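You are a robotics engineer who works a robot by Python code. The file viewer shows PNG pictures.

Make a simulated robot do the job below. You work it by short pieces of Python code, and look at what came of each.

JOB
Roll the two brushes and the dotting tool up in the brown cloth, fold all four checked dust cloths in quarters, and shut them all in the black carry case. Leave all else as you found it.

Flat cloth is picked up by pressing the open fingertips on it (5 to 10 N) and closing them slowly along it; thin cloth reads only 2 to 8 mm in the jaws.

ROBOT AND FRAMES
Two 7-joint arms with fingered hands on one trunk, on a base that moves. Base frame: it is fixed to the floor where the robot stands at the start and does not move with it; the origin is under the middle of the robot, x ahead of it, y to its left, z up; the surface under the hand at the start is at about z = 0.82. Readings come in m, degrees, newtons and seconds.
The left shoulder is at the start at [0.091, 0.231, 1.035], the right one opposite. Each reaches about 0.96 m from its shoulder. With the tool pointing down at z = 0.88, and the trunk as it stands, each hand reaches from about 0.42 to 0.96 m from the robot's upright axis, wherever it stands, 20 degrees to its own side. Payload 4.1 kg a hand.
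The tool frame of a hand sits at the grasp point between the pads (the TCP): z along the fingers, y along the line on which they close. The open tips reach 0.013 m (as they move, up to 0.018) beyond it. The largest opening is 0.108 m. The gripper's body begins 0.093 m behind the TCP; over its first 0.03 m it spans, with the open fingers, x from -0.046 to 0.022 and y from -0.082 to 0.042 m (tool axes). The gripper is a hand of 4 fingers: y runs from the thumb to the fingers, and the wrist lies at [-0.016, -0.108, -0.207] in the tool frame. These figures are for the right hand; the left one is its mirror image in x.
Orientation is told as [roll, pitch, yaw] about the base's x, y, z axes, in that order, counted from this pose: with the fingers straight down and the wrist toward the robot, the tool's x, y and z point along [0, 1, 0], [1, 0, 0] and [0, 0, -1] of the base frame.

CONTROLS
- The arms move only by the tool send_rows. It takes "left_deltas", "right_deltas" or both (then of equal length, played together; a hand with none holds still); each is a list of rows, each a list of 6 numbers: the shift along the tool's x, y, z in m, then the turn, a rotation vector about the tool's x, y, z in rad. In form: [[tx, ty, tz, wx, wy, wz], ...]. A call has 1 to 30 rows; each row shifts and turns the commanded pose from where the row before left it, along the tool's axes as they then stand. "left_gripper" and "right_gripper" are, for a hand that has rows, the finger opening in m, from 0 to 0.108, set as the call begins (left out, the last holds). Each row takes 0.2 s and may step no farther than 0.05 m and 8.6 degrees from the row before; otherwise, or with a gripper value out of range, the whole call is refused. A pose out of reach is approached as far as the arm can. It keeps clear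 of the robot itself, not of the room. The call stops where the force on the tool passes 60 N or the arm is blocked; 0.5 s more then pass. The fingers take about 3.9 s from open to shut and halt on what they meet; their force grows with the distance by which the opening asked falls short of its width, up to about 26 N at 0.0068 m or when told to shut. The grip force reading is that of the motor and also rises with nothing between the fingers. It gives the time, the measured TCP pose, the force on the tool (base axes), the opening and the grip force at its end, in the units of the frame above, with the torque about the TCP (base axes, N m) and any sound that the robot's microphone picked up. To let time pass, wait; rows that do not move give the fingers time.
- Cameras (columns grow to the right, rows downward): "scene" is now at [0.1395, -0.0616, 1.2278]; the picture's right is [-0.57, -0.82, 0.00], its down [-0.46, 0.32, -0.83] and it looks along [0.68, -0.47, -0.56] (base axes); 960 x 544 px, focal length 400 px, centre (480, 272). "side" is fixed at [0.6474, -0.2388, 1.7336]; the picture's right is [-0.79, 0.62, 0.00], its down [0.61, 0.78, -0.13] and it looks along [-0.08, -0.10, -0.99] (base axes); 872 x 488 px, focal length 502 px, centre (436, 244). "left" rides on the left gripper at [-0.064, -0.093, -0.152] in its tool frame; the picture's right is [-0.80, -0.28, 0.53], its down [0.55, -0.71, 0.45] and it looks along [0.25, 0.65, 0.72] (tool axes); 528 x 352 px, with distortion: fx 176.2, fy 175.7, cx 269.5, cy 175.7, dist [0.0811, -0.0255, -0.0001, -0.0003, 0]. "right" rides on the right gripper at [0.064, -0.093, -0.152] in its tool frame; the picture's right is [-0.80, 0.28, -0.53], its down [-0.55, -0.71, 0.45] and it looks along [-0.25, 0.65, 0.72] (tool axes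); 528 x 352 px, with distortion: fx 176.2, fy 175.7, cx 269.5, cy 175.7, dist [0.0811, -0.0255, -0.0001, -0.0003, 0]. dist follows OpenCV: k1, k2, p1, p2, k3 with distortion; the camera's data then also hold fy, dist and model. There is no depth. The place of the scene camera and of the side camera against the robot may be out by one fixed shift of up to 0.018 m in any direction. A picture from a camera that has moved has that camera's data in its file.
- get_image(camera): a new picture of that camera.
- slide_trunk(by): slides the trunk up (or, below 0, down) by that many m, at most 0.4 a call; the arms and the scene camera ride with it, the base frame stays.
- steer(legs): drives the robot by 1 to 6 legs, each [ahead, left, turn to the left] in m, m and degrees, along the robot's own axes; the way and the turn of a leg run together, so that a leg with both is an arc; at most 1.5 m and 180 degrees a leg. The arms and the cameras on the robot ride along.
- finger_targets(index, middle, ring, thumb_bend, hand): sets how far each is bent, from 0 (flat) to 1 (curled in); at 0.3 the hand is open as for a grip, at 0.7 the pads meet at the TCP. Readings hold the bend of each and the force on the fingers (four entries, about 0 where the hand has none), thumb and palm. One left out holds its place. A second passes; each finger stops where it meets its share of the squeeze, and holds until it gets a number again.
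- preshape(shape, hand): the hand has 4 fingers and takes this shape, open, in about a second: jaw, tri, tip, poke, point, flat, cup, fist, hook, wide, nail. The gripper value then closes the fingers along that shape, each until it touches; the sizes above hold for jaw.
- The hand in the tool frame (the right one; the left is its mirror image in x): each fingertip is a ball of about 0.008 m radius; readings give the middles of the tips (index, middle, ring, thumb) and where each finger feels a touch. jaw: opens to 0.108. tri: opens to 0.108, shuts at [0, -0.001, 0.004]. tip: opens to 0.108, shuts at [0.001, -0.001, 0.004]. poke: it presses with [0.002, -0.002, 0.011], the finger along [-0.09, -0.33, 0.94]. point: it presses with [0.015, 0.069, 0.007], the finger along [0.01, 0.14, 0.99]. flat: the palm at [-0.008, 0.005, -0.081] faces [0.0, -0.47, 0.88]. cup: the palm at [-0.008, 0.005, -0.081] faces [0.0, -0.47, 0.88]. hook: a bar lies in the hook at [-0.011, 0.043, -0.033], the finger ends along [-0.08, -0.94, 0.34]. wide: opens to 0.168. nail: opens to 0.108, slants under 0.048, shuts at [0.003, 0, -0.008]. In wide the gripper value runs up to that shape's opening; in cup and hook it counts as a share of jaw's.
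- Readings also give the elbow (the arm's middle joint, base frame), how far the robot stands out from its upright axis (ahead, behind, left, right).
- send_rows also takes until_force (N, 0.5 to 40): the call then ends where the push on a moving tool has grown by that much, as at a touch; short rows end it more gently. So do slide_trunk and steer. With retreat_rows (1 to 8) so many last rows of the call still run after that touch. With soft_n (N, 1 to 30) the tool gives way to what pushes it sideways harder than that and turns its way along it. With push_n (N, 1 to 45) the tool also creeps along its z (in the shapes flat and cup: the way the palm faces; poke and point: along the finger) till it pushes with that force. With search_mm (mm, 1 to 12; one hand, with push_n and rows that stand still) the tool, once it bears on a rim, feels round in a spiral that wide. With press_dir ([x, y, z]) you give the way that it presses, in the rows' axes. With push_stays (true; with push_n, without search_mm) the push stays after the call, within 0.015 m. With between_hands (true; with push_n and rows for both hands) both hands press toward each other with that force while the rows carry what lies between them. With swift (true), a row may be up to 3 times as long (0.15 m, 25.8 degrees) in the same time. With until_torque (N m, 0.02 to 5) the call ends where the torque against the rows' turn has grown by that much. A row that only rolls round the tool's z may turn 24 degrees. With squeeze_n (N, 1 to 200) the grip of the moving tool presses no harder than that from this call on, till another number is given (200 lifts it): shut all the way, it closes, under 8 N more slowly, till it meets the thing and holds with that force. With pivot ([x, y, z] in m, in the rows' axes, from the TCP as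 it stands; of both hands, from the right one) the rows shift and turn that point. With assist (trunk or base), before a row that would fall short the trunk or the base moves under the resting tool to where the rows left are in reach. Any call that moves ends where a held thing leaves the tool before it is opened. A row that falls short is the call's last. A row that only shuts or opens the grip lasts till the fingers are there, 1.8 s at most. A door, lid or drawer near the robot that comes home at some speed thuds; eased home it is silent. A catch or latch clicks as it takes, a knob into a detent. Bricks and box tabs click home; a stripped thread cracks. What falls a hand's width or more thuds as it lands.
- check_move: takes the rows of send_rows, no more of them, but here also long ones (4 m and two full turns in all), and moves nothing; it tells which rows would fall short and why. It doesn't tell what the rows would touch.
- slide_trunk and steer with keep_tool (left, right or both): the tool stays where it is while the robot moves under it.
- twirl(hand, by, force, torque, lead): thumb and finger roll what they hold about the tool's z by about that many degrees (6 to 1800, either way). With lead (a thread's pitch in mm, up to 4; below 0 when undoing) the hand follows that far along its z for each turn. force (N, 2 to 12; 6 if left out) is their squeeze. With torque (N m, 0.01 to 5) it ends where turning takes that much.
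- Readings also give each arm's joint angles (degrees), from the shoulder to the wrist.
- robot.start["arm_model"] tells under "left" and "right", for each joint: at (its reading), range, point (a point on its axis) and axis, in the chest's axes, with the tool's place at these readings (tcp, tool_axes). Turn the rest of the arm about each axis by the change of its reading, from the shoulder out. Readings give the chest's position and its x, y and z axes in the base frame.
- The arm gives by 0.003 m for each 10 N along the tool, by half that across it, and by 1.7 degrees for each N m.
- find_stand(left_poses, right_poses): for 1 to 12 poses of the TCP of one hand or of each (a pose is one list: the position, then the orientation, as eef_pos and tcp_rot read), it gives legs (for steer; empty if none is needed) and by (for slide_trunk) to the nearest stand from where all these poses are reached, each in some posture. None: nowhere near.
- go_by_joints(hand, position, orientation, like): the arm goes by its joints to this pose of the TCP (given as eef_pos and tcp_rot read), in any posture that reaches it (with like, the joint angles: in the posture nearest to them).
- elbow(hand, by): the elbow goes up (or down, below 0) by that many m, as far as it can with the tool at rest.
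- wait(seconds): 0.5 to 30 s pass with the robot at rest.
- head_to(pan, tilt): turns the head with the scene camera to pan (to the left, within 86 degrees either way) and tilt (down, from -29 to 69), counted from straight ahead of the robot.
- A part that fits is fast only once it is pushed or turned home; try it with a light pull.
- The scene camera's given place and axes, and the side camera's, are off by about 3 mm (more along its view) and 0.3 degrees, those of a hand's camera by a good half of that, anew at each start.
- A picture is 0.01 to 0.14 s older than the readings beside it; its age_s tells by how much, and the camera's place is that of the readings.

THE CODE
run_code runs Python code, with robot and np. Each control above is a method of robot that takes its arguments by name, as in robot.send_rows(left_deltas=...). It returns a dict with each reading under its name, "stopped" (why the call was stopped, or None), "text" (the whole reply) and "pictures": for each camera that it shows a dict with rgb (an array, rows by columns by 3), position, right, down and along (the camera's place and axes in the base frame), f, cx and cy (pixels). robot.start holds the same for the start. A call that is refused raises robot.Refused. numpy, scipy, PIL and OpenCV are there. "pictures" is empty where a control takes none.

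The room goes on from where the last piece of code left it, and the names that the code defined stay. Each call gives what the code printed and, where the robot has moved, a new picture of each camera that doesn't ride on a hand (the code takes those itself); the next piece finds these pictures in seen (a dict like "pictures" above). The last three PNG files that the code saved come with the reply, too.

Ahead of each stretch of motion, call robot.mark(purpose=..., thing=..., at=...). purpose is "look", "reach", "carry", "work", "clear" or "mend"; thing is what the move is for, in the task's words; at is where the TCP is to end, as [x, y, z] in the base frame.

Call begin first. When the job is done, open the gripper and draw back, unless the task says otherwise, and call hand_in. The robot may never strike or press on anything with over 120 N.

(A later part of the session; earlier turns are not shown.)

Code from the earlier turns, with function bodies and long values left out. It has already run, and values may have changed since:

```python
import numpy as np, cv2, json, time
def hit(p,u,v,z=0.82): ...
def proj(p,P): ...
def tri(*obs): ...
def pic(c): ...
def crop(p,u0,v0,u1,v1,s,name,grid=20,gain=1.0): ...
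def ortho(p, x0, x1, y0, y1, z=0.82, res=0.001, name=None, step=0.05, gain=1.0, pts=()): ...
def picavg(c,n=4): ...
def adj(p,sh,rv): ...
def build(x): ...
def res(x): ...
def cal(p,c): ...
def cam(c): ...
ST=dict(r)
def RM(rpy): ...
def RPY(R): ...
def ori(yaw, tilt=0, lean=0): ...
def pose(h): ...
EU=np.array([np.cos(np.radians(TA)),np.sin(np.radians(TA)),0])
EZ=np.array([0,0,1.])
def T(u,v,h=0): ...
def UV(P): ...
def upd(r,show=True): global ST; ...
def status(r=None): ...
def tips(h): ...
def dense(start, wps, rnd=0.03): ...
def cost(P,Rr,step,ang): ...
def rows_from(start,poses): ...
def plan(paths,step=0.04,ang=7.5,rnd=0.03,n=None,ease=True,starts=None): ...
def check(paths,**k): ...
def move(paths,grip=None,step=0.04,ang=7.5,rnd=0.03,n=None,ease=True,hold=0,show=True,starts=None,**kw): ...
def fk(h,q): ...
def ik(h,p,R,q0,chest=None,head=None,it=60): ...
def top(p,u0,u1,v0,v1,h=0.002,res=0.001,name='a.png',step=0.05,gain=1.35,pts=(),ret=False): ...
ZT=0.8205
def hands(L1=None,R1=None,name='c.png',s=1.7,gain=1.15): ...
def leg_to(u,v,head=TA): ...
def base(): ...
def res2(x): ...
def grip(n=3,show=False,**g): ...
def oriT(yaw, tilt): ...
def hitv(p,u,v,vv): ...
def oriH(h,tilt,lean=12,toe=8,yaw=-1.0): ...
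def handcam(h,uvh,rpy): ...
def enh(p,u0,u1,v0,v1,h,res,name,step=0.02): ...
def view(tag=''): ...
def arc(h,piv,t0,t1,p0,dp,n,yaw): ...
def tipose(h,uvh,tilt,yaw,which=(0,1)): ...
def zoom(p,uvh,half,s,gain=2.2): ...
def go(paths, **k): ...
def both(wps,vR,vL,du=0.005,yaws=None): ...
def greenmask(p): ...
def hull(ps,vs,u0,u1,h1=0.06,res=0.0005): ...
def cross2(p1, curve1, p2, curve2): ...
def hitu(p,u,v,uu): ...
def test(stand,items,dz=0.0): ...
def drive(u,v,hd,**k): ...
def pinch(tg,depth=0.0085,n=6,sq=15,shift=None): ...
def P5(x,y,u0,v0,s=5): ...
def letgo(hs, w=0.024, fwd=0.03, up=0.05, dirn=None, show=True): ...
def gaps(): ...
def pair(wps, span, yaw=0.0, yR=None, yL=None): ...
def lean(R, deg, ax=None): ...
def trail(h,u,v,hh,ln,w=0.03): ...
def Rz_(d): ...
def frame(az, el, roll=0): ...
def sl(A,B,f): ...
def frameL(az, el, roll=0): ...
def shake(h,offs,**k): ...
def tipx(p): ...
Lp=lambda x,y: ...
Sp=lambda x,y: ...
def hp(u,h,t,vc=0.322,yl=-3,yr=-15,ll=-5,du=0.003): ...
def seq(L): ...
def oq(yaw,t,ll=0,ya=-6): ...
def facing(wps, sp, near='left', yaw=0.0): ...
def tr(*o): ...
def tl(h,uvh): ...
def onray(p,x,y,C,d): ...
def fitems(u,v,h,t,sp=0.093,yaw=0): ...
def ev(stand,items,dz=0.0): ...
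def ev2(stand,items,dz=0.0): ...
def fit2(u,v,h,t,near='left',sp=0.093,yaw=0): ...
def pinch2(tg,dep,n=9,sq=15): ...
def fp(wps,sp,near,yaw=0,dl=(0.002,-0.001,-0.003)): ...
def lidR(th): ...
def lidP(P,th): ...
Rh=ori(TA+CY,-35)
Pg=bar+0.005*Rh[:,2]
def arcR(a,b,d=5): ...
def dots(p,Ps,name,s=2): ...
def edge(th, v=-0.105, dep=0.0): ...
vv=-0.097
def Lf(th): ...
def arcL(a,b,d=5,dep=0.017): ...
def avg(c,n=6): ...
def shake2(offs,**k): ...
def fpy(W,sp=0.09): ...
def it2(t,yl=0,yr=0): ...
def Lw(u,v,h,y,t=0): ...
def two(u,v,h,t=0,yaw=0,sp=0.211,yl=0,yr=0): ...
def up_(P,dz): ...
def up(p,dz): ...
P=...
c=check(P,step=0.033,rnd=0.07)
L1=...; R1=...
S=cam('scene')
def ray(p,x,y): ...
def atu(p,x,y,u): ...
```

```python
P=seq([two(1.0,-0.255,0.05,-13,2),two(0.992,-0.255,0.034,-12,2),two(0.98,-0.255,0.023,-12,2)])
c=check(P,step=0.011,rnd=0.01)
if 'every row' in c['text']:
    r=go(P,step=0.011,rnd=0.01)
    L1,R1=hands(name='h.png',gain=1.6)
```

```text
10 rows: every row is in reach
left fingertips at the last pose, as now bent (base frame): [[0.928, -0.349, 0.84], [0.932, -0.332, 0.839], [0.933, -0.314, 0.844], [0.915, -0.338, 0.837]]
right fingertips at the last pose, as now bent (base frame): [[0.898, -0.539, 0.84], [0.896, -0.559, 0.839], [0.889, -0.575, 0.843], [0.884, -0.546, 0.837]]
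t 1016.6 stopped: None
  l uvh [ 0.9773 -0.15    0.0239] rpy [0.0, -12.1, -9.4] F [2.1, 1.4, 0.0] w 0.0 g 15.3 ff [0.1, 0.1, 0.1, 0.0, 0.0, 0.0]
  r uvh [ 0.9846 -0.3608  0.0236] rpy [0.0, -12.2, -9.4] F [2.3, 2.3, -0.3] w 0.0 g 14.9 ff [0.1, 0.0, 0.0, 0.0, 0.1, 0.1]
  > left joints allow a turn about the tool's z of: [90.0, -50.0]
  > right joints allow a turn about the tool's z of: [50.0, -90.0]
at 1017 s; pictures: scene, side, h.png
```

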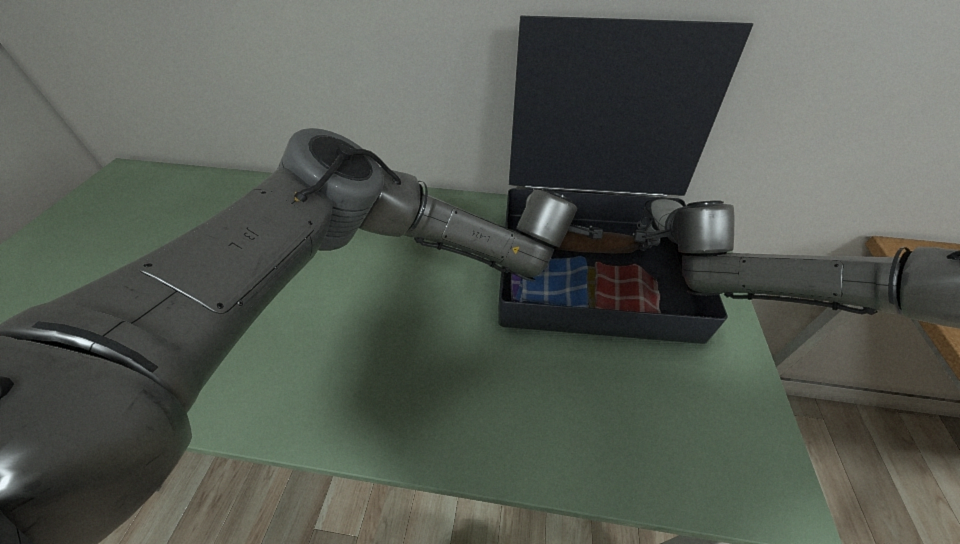

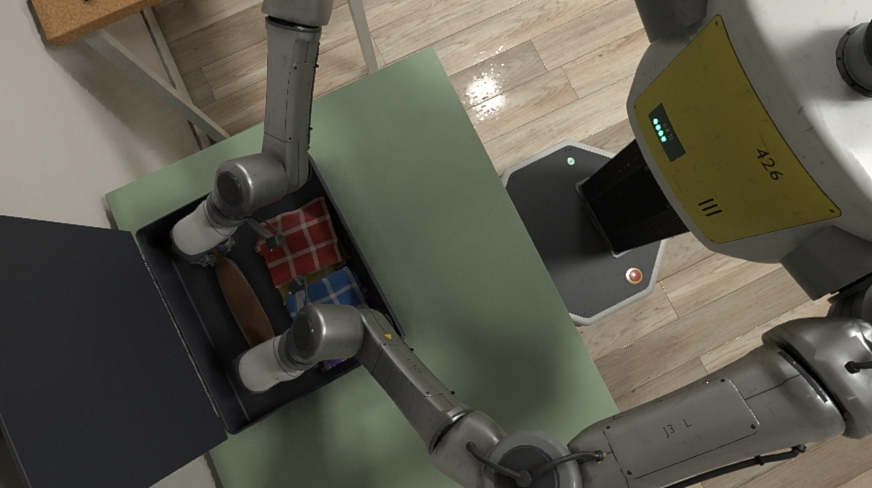

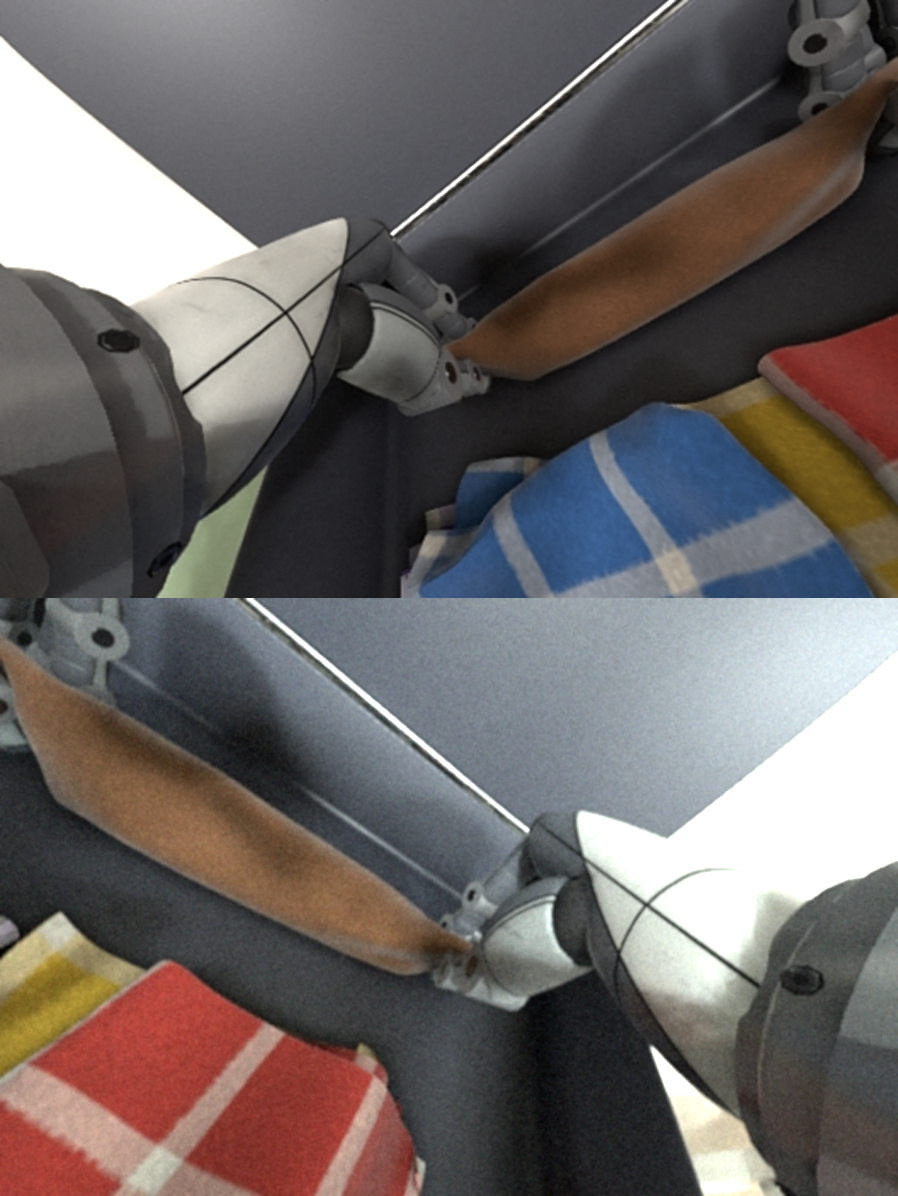

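```python
U=seq([two(0.978,-0.255,0.07,-12,2),two(0.965,-0.255,0.15,-14,2)])
Rw=lidR(50)@Rh
pre=edge(95.5,vv,0.017)-Lf(95.5)[:,2]*0.0+EZ*0.055
print(UV(edge(95.5,vv,0.017)),UV(pre),UV(lidP(Pg,50)))
pl=U['left']+[Lw(0.97,-0.115,0.36,-8,-28),(T(1.02,-0.10,0.455),Lf(95.5)),(pre,Lf(95.5))]
pr=U['right']+[Lw(0.86,-0.37,0.26,2,-4),Lw(0.82,-0.36,0.38,2,6),(T(0.83,-0.34,0.45),Rw)]
c=check({'left':pl,'right':pr})
rows=plan({'left':pl+[(edge(95.5,vv,0.017),Lf(95.5))]+arcL(95.5,52.7,10),'right':pr+[pr[-1]]*6},step=0.06,ang=12)
c=robot.check_move(left_deltas=rows['left'],right_deltas=rows['right']); print(len(rows['left']),c['text'])
```

```text
[ 1.0936 -0.0961  0.3866] [ 1.0936 -0.0961  0.4416] [ 0.9081 -0.2575  0.3201]
15 rows: every row is in reach
left fingertips at the last pose, as now bent (base frame): [[1.054, -0.32, 1.26], [1.061, -0.304, 1.259], [1.064, -0.286, 1.262], [1.045, -0.307, 1.251]]
right fingertips at the last pose, as now bent (base frame): [[0.75, -0.487, 1.267], [0.748, -0.507, 1.265], [0.743, -0.523, 1.271], [0.736, -0.494, 1.27]]
15 every row is in reach
left fingertips at the last pose, as now bent (base frame): [[0.845, -0.286, 1.145], [0.852, -0.269, 1.144], [0.855, -0.251, 1.147], [0.837, -0.273, 1.136]]
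right fingertips at the last pose, as now bent (base frame): [[0.75, -0.487, 1.267], [0.748, -0.507, 1.265], [0.743, -0.523, 1.271], [0.736, -0.494, 1.27]]
at 1018 s; pictures: scene, side
```

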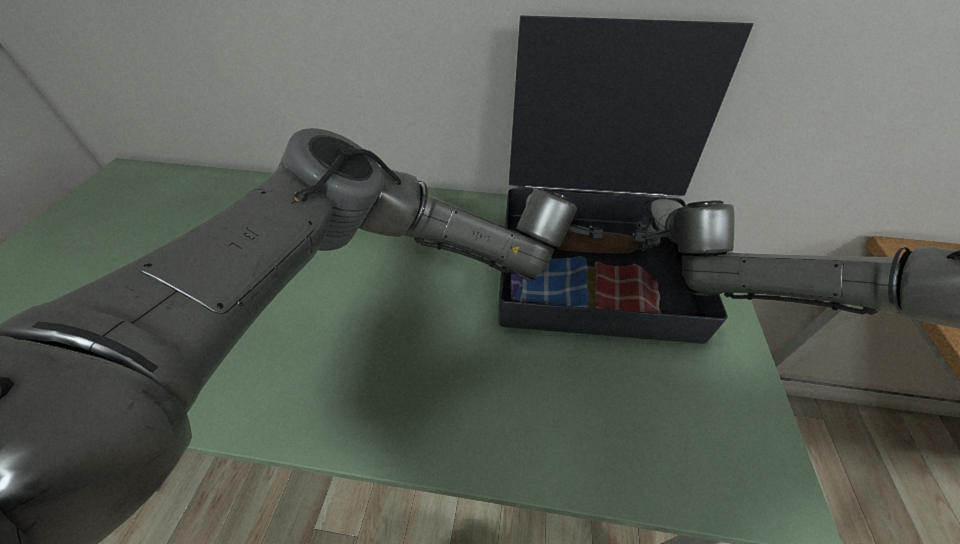

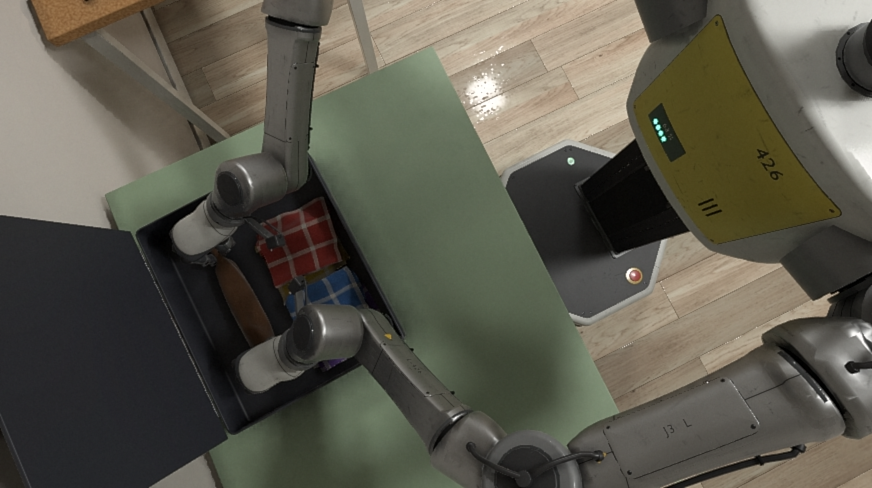

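```python
robot.mark(purpose='clear',thing='brown cloth roll',at=T(0.965,-0.255,0.15).tolist())
r=go(seq([two(0.98,-0.255,0.026,-12,2)]),n=9,ease=False,grip={'left':0.044,'right':0.044})
if not r['stopped']:
    r=go(U,step=0.028,rnd=0.02)
    L1,R1=hands(name='h.png',gain=1.6)
```

```text
t 1020.6 stopped: None
  l uvh [ 0.9778 -0.1506  0.0263] rpy [0.0, -12.1, -9.4] F [1.1, 2.6, -1.1] w 0.0428 g 0.0 ff [0.0, 0.1, 0.0, 0.1, 0.0, 0.0]
  r uvh [ 0.985  -0.3607  0.0266] rpy [0.0, -12.2, -9.3] F [0.6, 2.2, -2.9] w 0.0434 g 0.1 ff [0.0, 0.0, 0.1, 0.0, 0.1, 0.0]
  > left joints allow a turn about the tool's z of: [90.0, -50.0]
  > right joints allow a turn about the tool's z of: [50.0, -90.0]
t 1022.3 stopped: None
  l uvh [ 0.9622 -0.15    0.1502] rpy [-0.1, -13.8, -9.4] F [-0.4, 1.0, -1.4] w 0.0425 g 0.0 ff [0.0, 0.0, 0.0, 0.0, 0.0, 0.0]
  r uvh [ 0.9696 -0.3604  0.151 ] rpy [-0.1, -13.9, -9.4] F [-0.9, 0.3, -2.4] w 0.0434 g 0.1 ff [0.1, 0.0, 0.1, 0.0, 0.0, 0.0]
  > left joints allow a turn about the tool's z of: [120.0, -60.0]
  > right joints allow a turn about the tool's z of: [50.0, -120.0]
at 1022 s; pictures: scene, side, h.png
```

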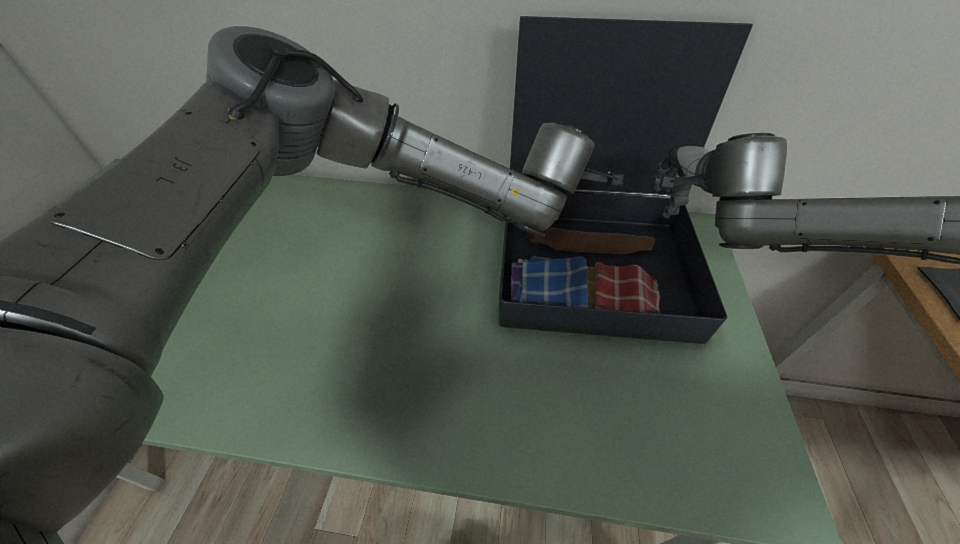

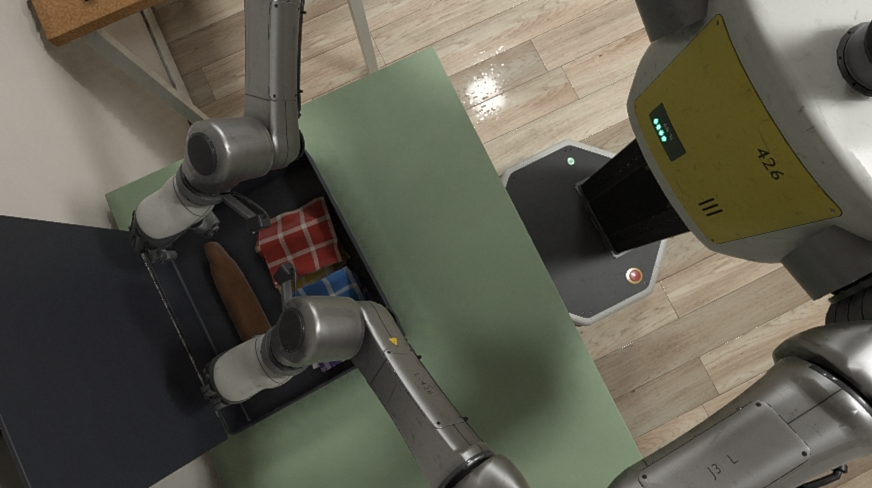

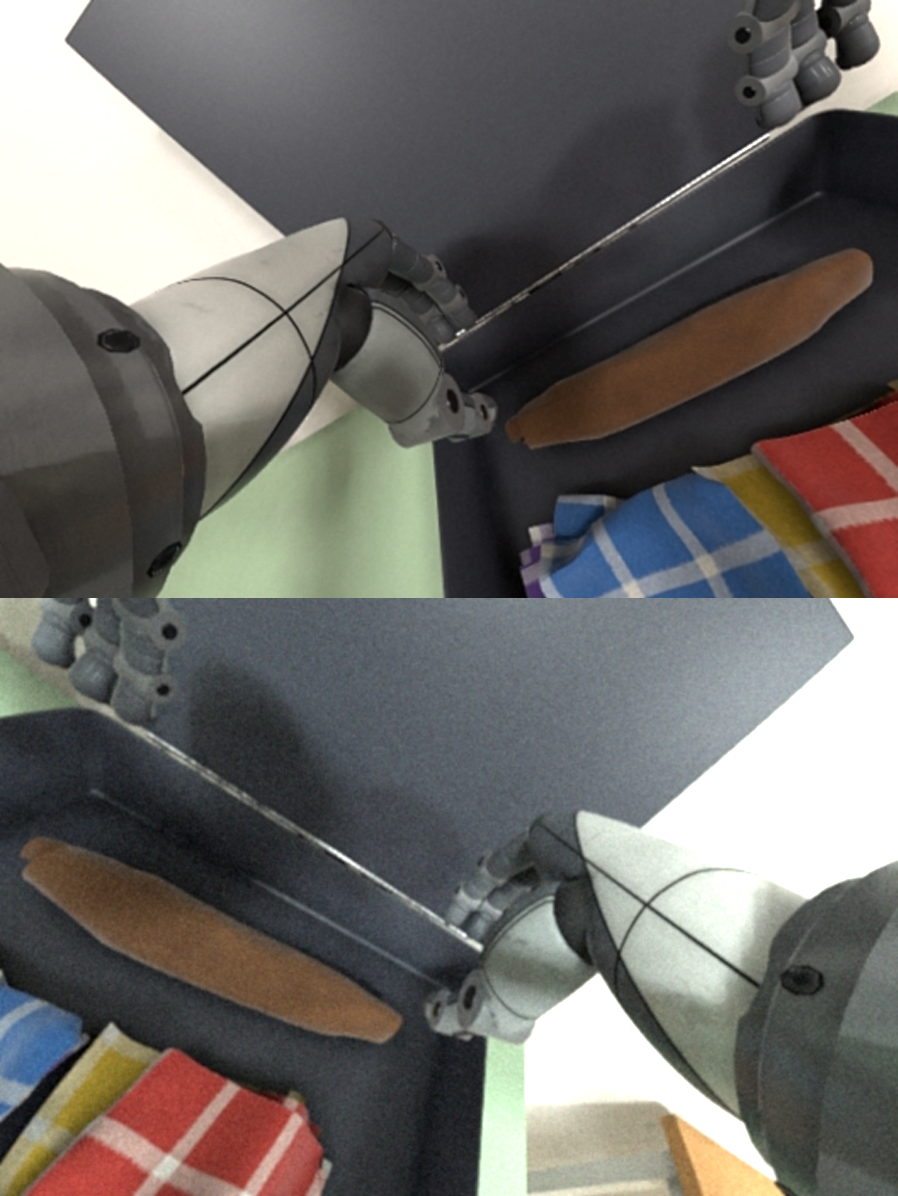

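```python
S=avg('scene',3); D=avg('side',3)
crop(S,500,0,545,35,16,'a.png'); crop(L1,20,5,65,40,16,'b.png'); 
TLc=tr((L1,66/1.7,40/1.7),(S,520,16)); TRc=tr((R1,854/1.7,39/1.7),(S,752,24))
for th in (93,95,97): print(th,UV(edge(th,-0.065)).round(3),UV(edge(th,-0.44)).round(3))
top(D,0.72,1.12,-0.50,-0.02,h=0.02,res=0.0006,name='c.png',step=0.04,gain=2.0)
```

```text
Traceback (most recent call last):
  File "code305", line 4, in <module>
    TLc=tr((L1,66/1.7,40/1.7),(S,520,16)); TRc=tr((R1,854/1.7,39/1.7),(S,752,24))
  File "code134", line 2, in tr
    X,e=tri(*o); print(np.round(UV(X),3),np.round(e,4)); return UV(X)
        ~~~^^^^
  File "code2", line 24, in tri
    d=ray(p,u,v);M=np.eye(3)-np.outer(d,d);A+=M;b+=M@p['position']
                   ~~~~~~~~~^~~~~~~~~~~~~~
ValueError: operands could not be broadcast together with shapes (3,3) (6,6)
at 1022 s; pictures: a.png, b.png
```

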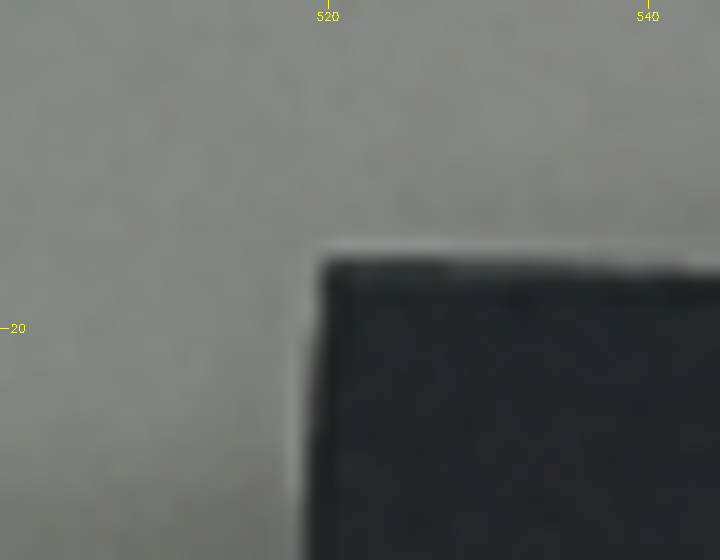

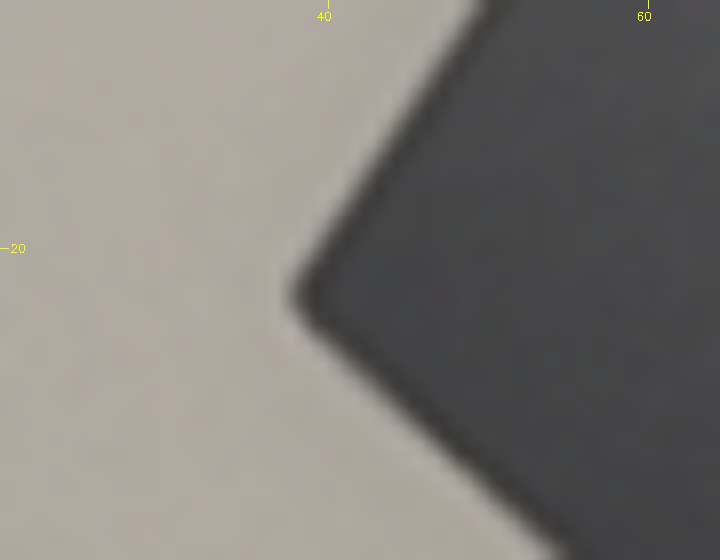

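```python
import linecache
src=''.join(linecache.getlines('code2'))
i=src.index('def ray'); j=src.index('\ndef ',i+5); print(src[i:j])
exec(src[i:j],globals())
TLc=tr((L1,37.6,23.2),(S,519.4,15.6)); TRc=tr((R1,854/1.7,39/1.7),(S,752,24))
for th in (93,95,97): print(th,UV(edge(th,-0.065)).round(3),UV(edge(th,-0.44)).round(3))
top(D,0.72,1.12,-0.50,-0.02,h=0.02,res=0.0006,name='c.png',step=0.04,gain=2.0)
```

```text
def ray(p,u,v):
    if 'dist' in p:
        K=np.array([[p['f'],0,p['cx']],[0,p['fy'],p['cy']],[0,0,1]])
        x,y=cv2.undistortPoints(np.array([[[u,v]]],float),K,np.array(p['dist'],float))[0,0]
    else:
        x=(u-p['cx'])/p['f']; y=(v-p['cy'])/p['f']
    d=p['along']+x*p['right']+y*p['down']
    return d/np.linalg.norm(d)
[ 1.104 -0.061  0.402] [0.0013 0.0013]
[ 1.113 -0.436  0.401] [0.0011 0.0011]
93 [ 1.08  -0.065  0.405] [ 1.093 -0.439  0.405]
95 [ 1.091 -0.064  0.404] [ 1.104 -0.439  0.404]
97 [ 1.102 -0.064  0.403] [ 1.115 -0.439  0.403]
at 1022 s; pictures: c.png
```

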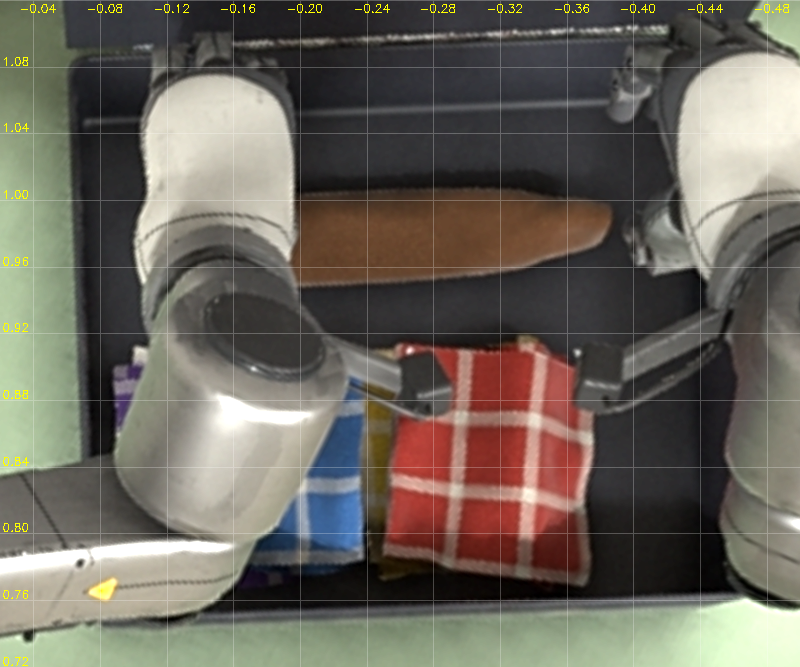

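```python
th0=96.7; E0=edge(th0,vv,0.020); pre=E0+EZ*0.05
pl=[Lw(0.965,-0.115,0.35,-8,-28),(T(1.02,-0.10,0.445),Lf(th0)),(pre,Lf(th0))]
pr=[Lw(0.87,-0.36,0.26,2,-4),Lw(0.82,-0.34,0.38,2,6),(T(0.83,-0.31,0.45),Rw)]
c=check({'left':pl,'right':pr},step=0.035,rnd=0.06)
if 'every row' in c['text']:
    robot.mark(purpose='reach',thing='lid of the black carry case',at=E0.tolist())
    r=go({'left':pl,'right':pr},step=0.035,rnd=0.06,grip={'left':0.033,'right':0.027})
    L1,R1=hands(name='h.png',gain=1.3)
    p,R=pose('left'); print([UV(p+R@np.array(f)).round(3).tolist() for f in ST['left_fingertips']])
```

```text
13 rows: every row is in reach
left fingertips at the last pose, as now bent (base frame): [[1.08, -0.33, 1.268], [1.086, -0.312, 1.268], [1.091, -0.294, 1.272], [1.037, -0.3, 1.234]]
right fingertips at the last pose, as now bent (base frame): [[0.78, -0.464, 1.257], [0.777, -0.482, 1.258], [0.775, -0.5, 1.262], [0.721, -0.466, 1.275]]
t 1025.9 stopped: None
  l uvh [ 1.1003 -0.0958  0.4338] rpy [-0.1, -34.9, -21.3] F [-0.6, 2.2, 0.6] w 0.0329 g 0.0 ff [0.0, 0.0, 0.0, 0.0, 0.1, 0.0]
  r uvh [ 0.8312 -0.3102  0.4497] rpy [-0.1, 14.8, -9.4] F [-1.1, 2.8, -0.4] w 0.027 g 0.0 ff [0.0, 0.0, 0.1, 0.0, 0.0, 0.0]
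  > left joints allow a turn about the tool's z of: [70.0, -70.0]
  > right joints allow a turn about the tool's z of: [110.0, -120.0]
[[1.12, -0.108, 0.445], [1.124, -0.089, 0.445], [1.125, -0.072, 0.449], [1.082, -0.091, 0.417]]
at 1026 s; pictures: scene, side, h.png
```

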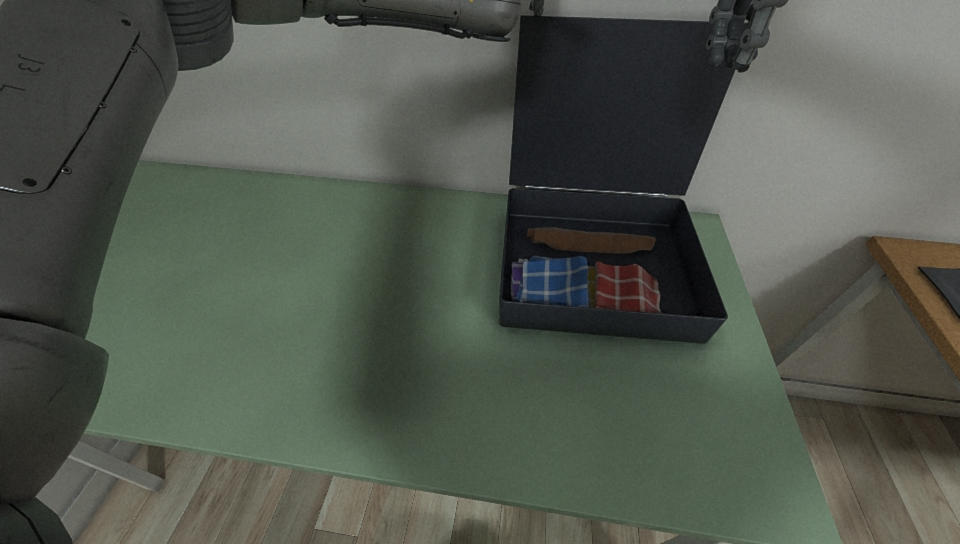

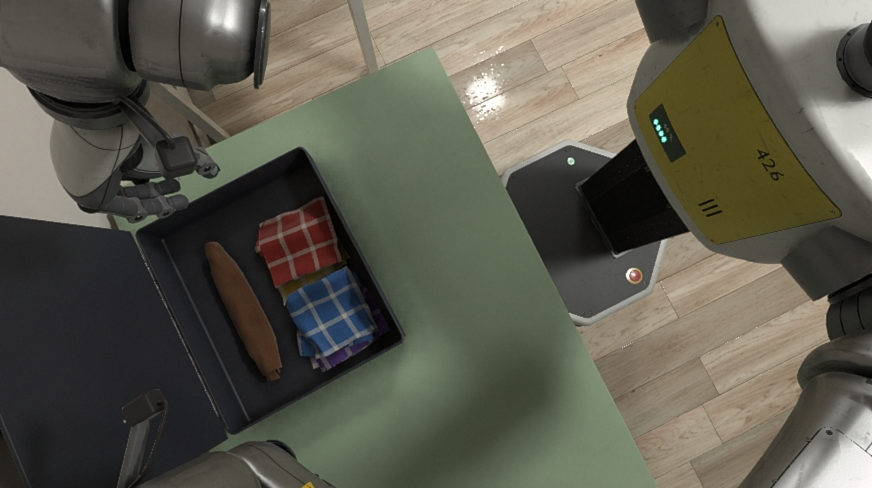

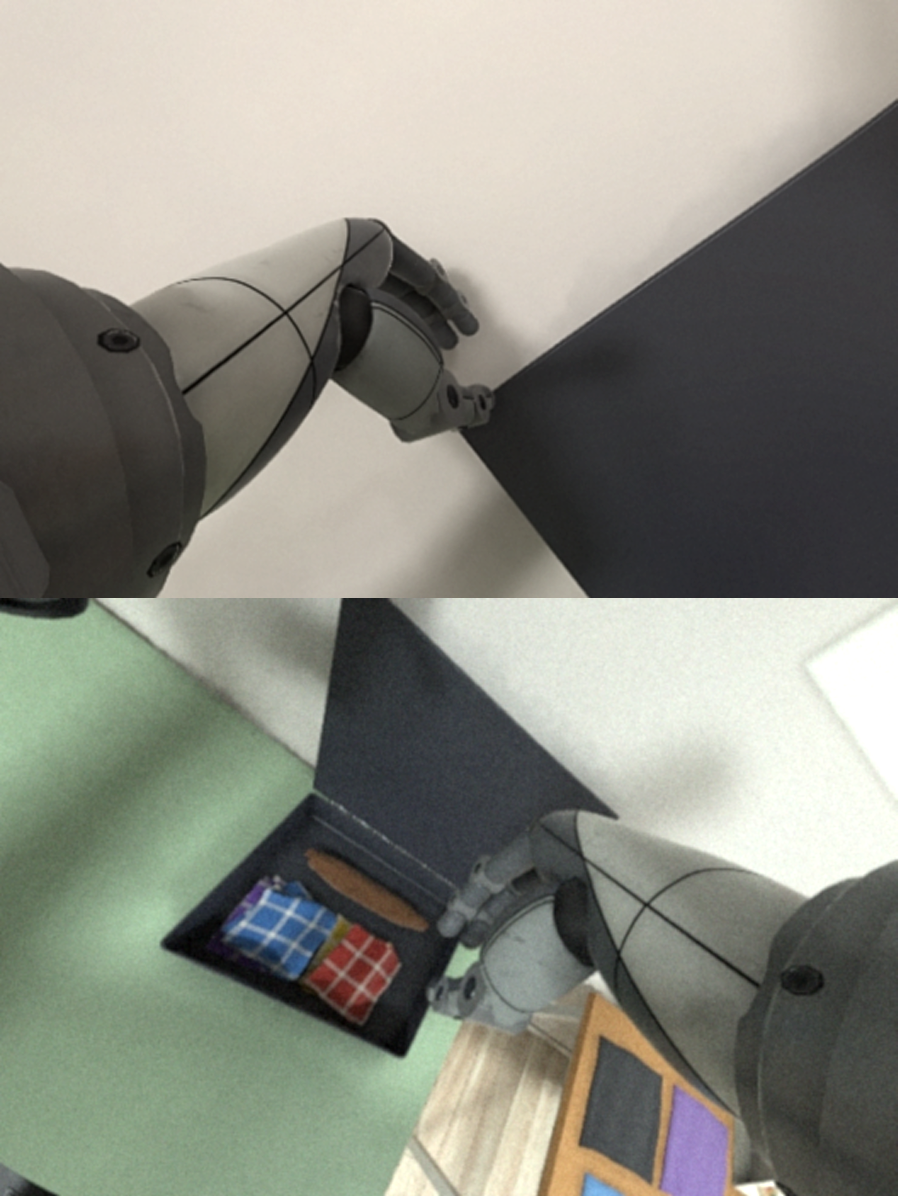

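```python
D=avg('side',5); S=avg('scene',4)
top(D,0.72,1.10,-0.48,-0.04,h=0.02,res=0.0005,name='a.png',step=0.04,gain=2.0)
crop(S,490,180,740,350,4,'b.png',gain=1.8)
for x,y in [(510,382),(700,238),(880,110)]:
    print(UV(hit(L1,x/1.7,y/1.7,ZT+0.402)).round(4),UV(hit(L1,x/1.7,y/1.7,ZT+0.404)).round(4))
dots(L1,[edge(t,v_) for t in (95,97,99) for v_ in (-0.1,-0.15,-0.2)],'c.png',2)
```

```text
[ 1.1026 -0.1094  0.402 ] [ 1.0992 -0.1098  0.404 ]
[ 1.1163 -0.2582  0.402 ] [ 1.1127 -0.2557  0.404 ]
[ 1.1184 -0.3811  0.402 ] [ 1.1148 -0.3763  0.404 ]
at 1026 s; pictures: a.png, b.png, c.png
```

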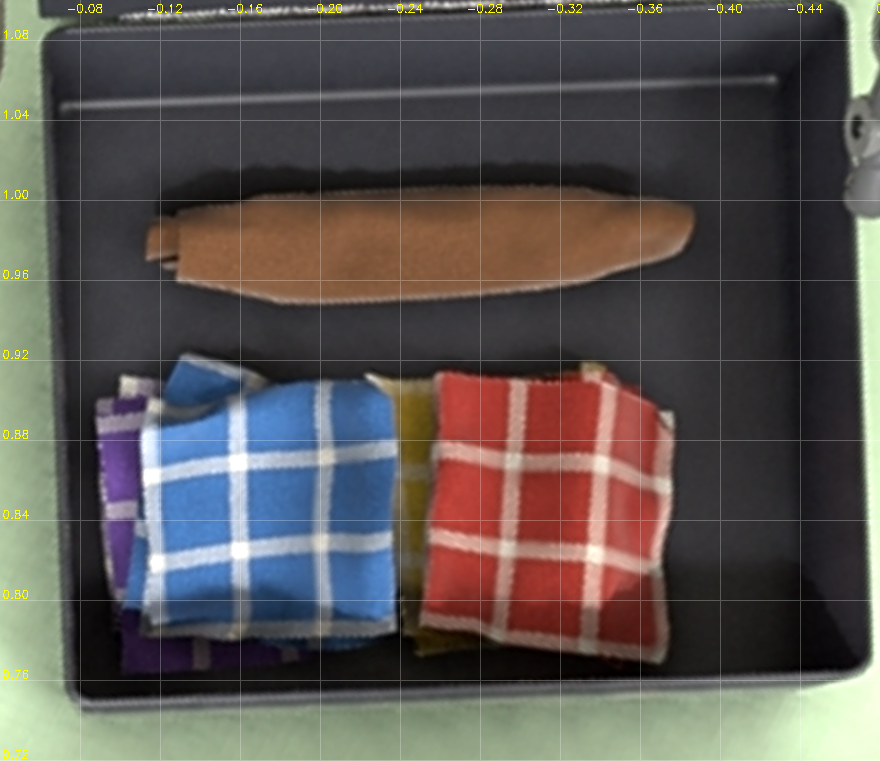

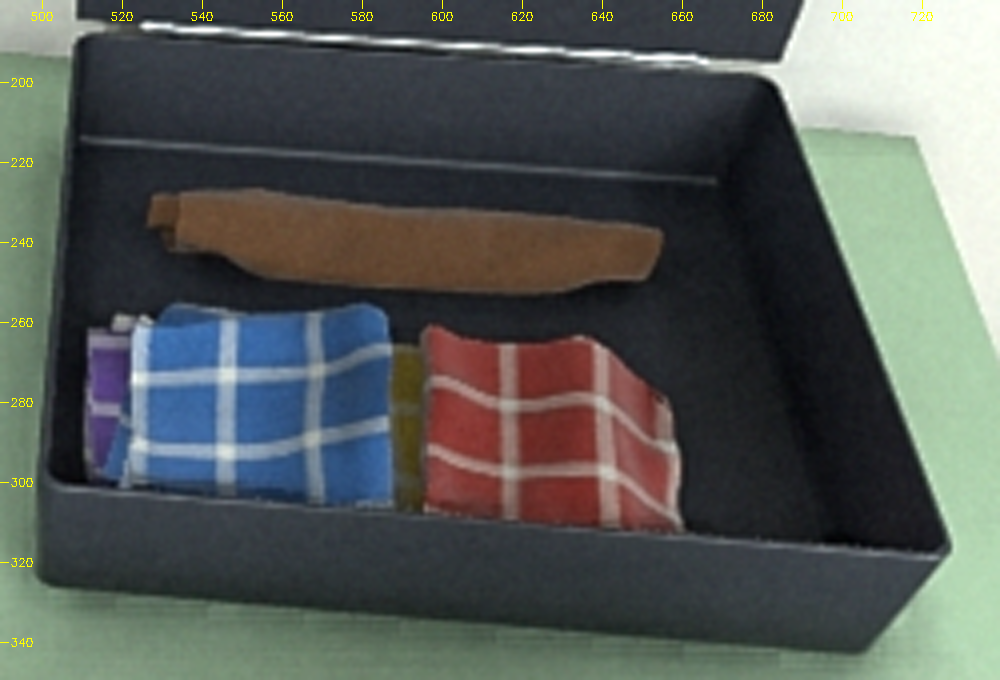

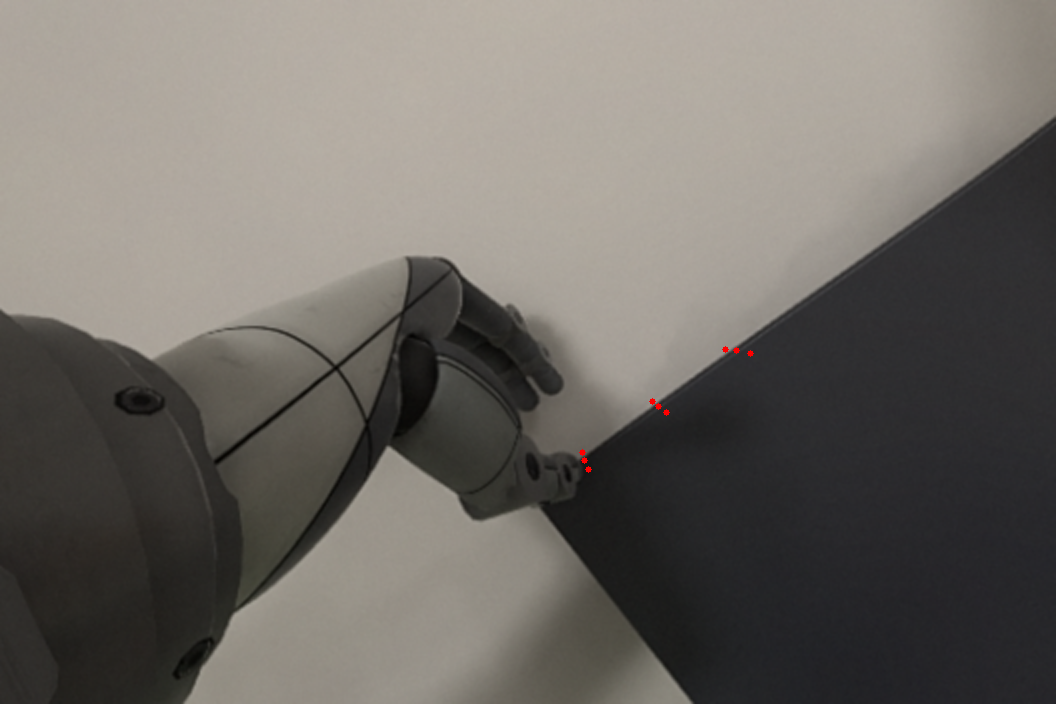

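```python
r=go({'left':[(E0,Lf(th0))]},step=0.011)
L1=cam('left'); crop(L1,160,100,400,300,4,'a.png',gain=1.4)
p,R=pose('left'); print([UV(p+R@np.array(f)).round(3).tolist() for f in ST['left_fingertips']])
arc=[(edge(t,vv,np.interp(t,[52.7,80,96.7],[0.017,0.020,0.020])),Lf(t)) for t in list(np.arange(92,53,-4.5))+[52.7]]
c=check({'left':arc},step=0.012,rnd=0.01)
```

```text
t 1027.5 stopped: None
  l uvh [ 1.1007 -0.0961  0.3829] rpy [-0.1, -34.9, -21.2] F [-0.5, 0.3, 0.0] w 0.0329 g 0.0 ff [0.0, 0.0, 0.0, 0.0, 0.1, 0.1]
  r uvh [ 0.8314 -0.3102  0.4497] rpy [-0.1, 14.8, -9.4] F [-0.9, 1.2, -2.2] w 0.027 g 0.1 ff [0.1, 0.0, 0.1, 0.0, 0.1, 0.0]
  > left joints allow a turn about the tool's z of: [70.0, -80.0]
[[1.121, -0.108, 0.394], [1.125, -0.09, 0.394], [1.125, -0.072, 0.398], [1.082, -0.091, 0.366]]
21 rows: every row is in reach
left fingertips at the last pose, as now bent (base frame): [[0.861, -0.291, 1.158], [0.868, -0.274, 1.158], [0.873, -0.257, 1.162], [0.828, -0.267, 1.129]]
at 1028 s; pictures: scene, side, a.png
```

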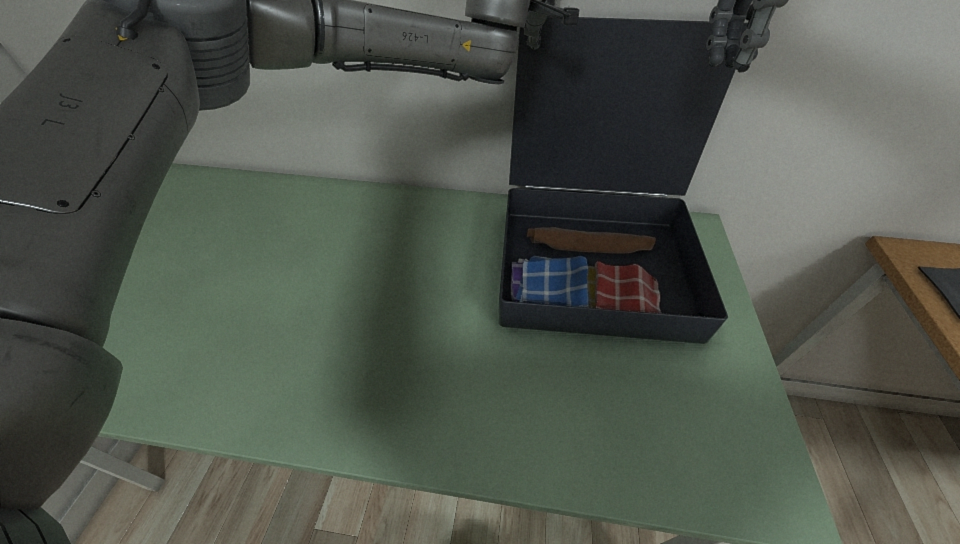

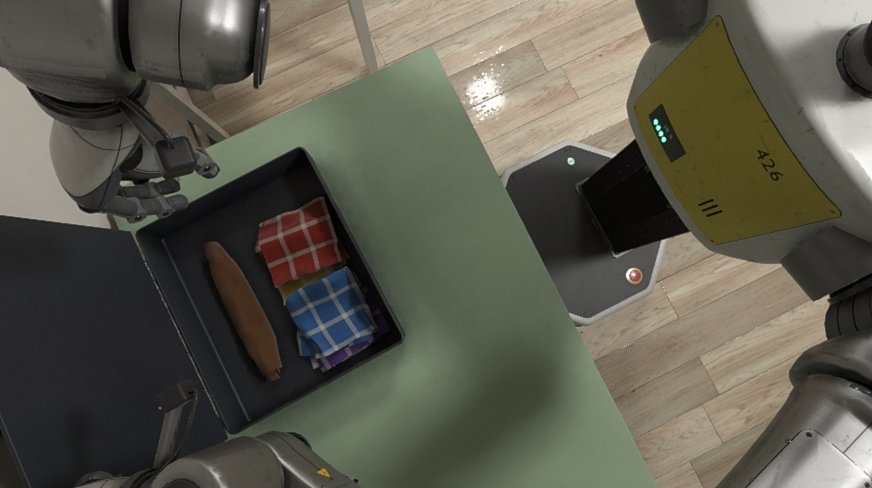

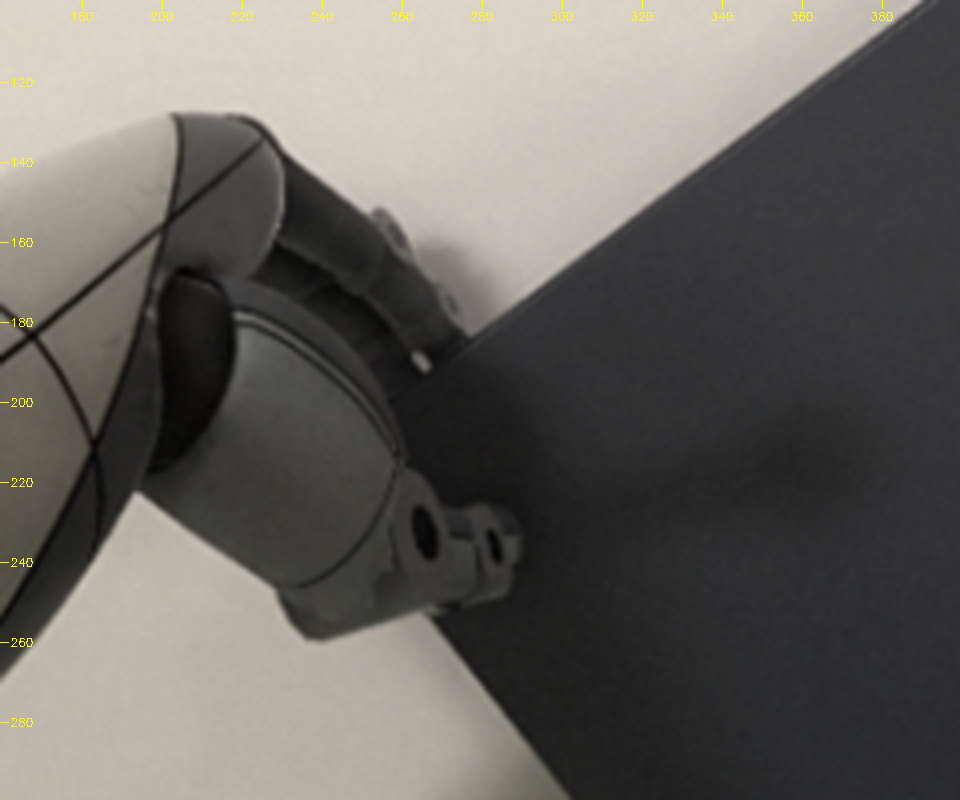

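```python
robot.mark(purpose='work',thing='lid of the black carry case',at=arc[-1][0].tolist())
r=go({'left':arc},step=0.011,rnd=0.01,grip={'left':0.019})
print(r['text'][-300:] if r['stopped'] else [l for l in r['text'].split('\n') if 'sound' in l.lower() or 'hear' in l.lower()])
L1,R1=hands(name='h.png',gain=1.5)
```

```text
t 1030.4 stopped: stopped in row 12 (left hand): the held thing left the tool; the commanded pose is now the measured one
  l uvh [ 0.9772 -0.1004  0.3727] rpy [0.0, -35.9, -21.3] F [-0.3, 0.8, -0.8] w 0.0205 g 0.0 ff [0.0, 0.0, 0.0, 0.0, 0.5, 0.0]
  r uvh [ 0.8313 -0.31    0.4498] rpy [-0.1, 14.8, -9.4] F [0.1, 1.7, -2.3] w 0.027 g 0.0 ff [0.0, 0.0, 0.0, 0.0, 0.0, 0.0]
  > left joints allow a turn about the tool's z of: [260.0, -110.0]
  > stopped in row 12 (left hand): the held thing left the tool; the commanded pose is now the measured one
tands out: [0.82, 0.29, 0.45, 0.52]
chest position: [0.1686, -0.1541, 1.2438]
chest axes: [[0.9803, -0.1972, -0.0046], [0.1972, 0.9804, 0.0004], [0.0044, -0.0013, 1.0]]
head pan, tilt: [7.9, 48.0]
stopped in row 12 (left hand): the held thing left the tool; the commanded pose is now the measured one
at 1030 s; pictures: scene, side, h.png
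```

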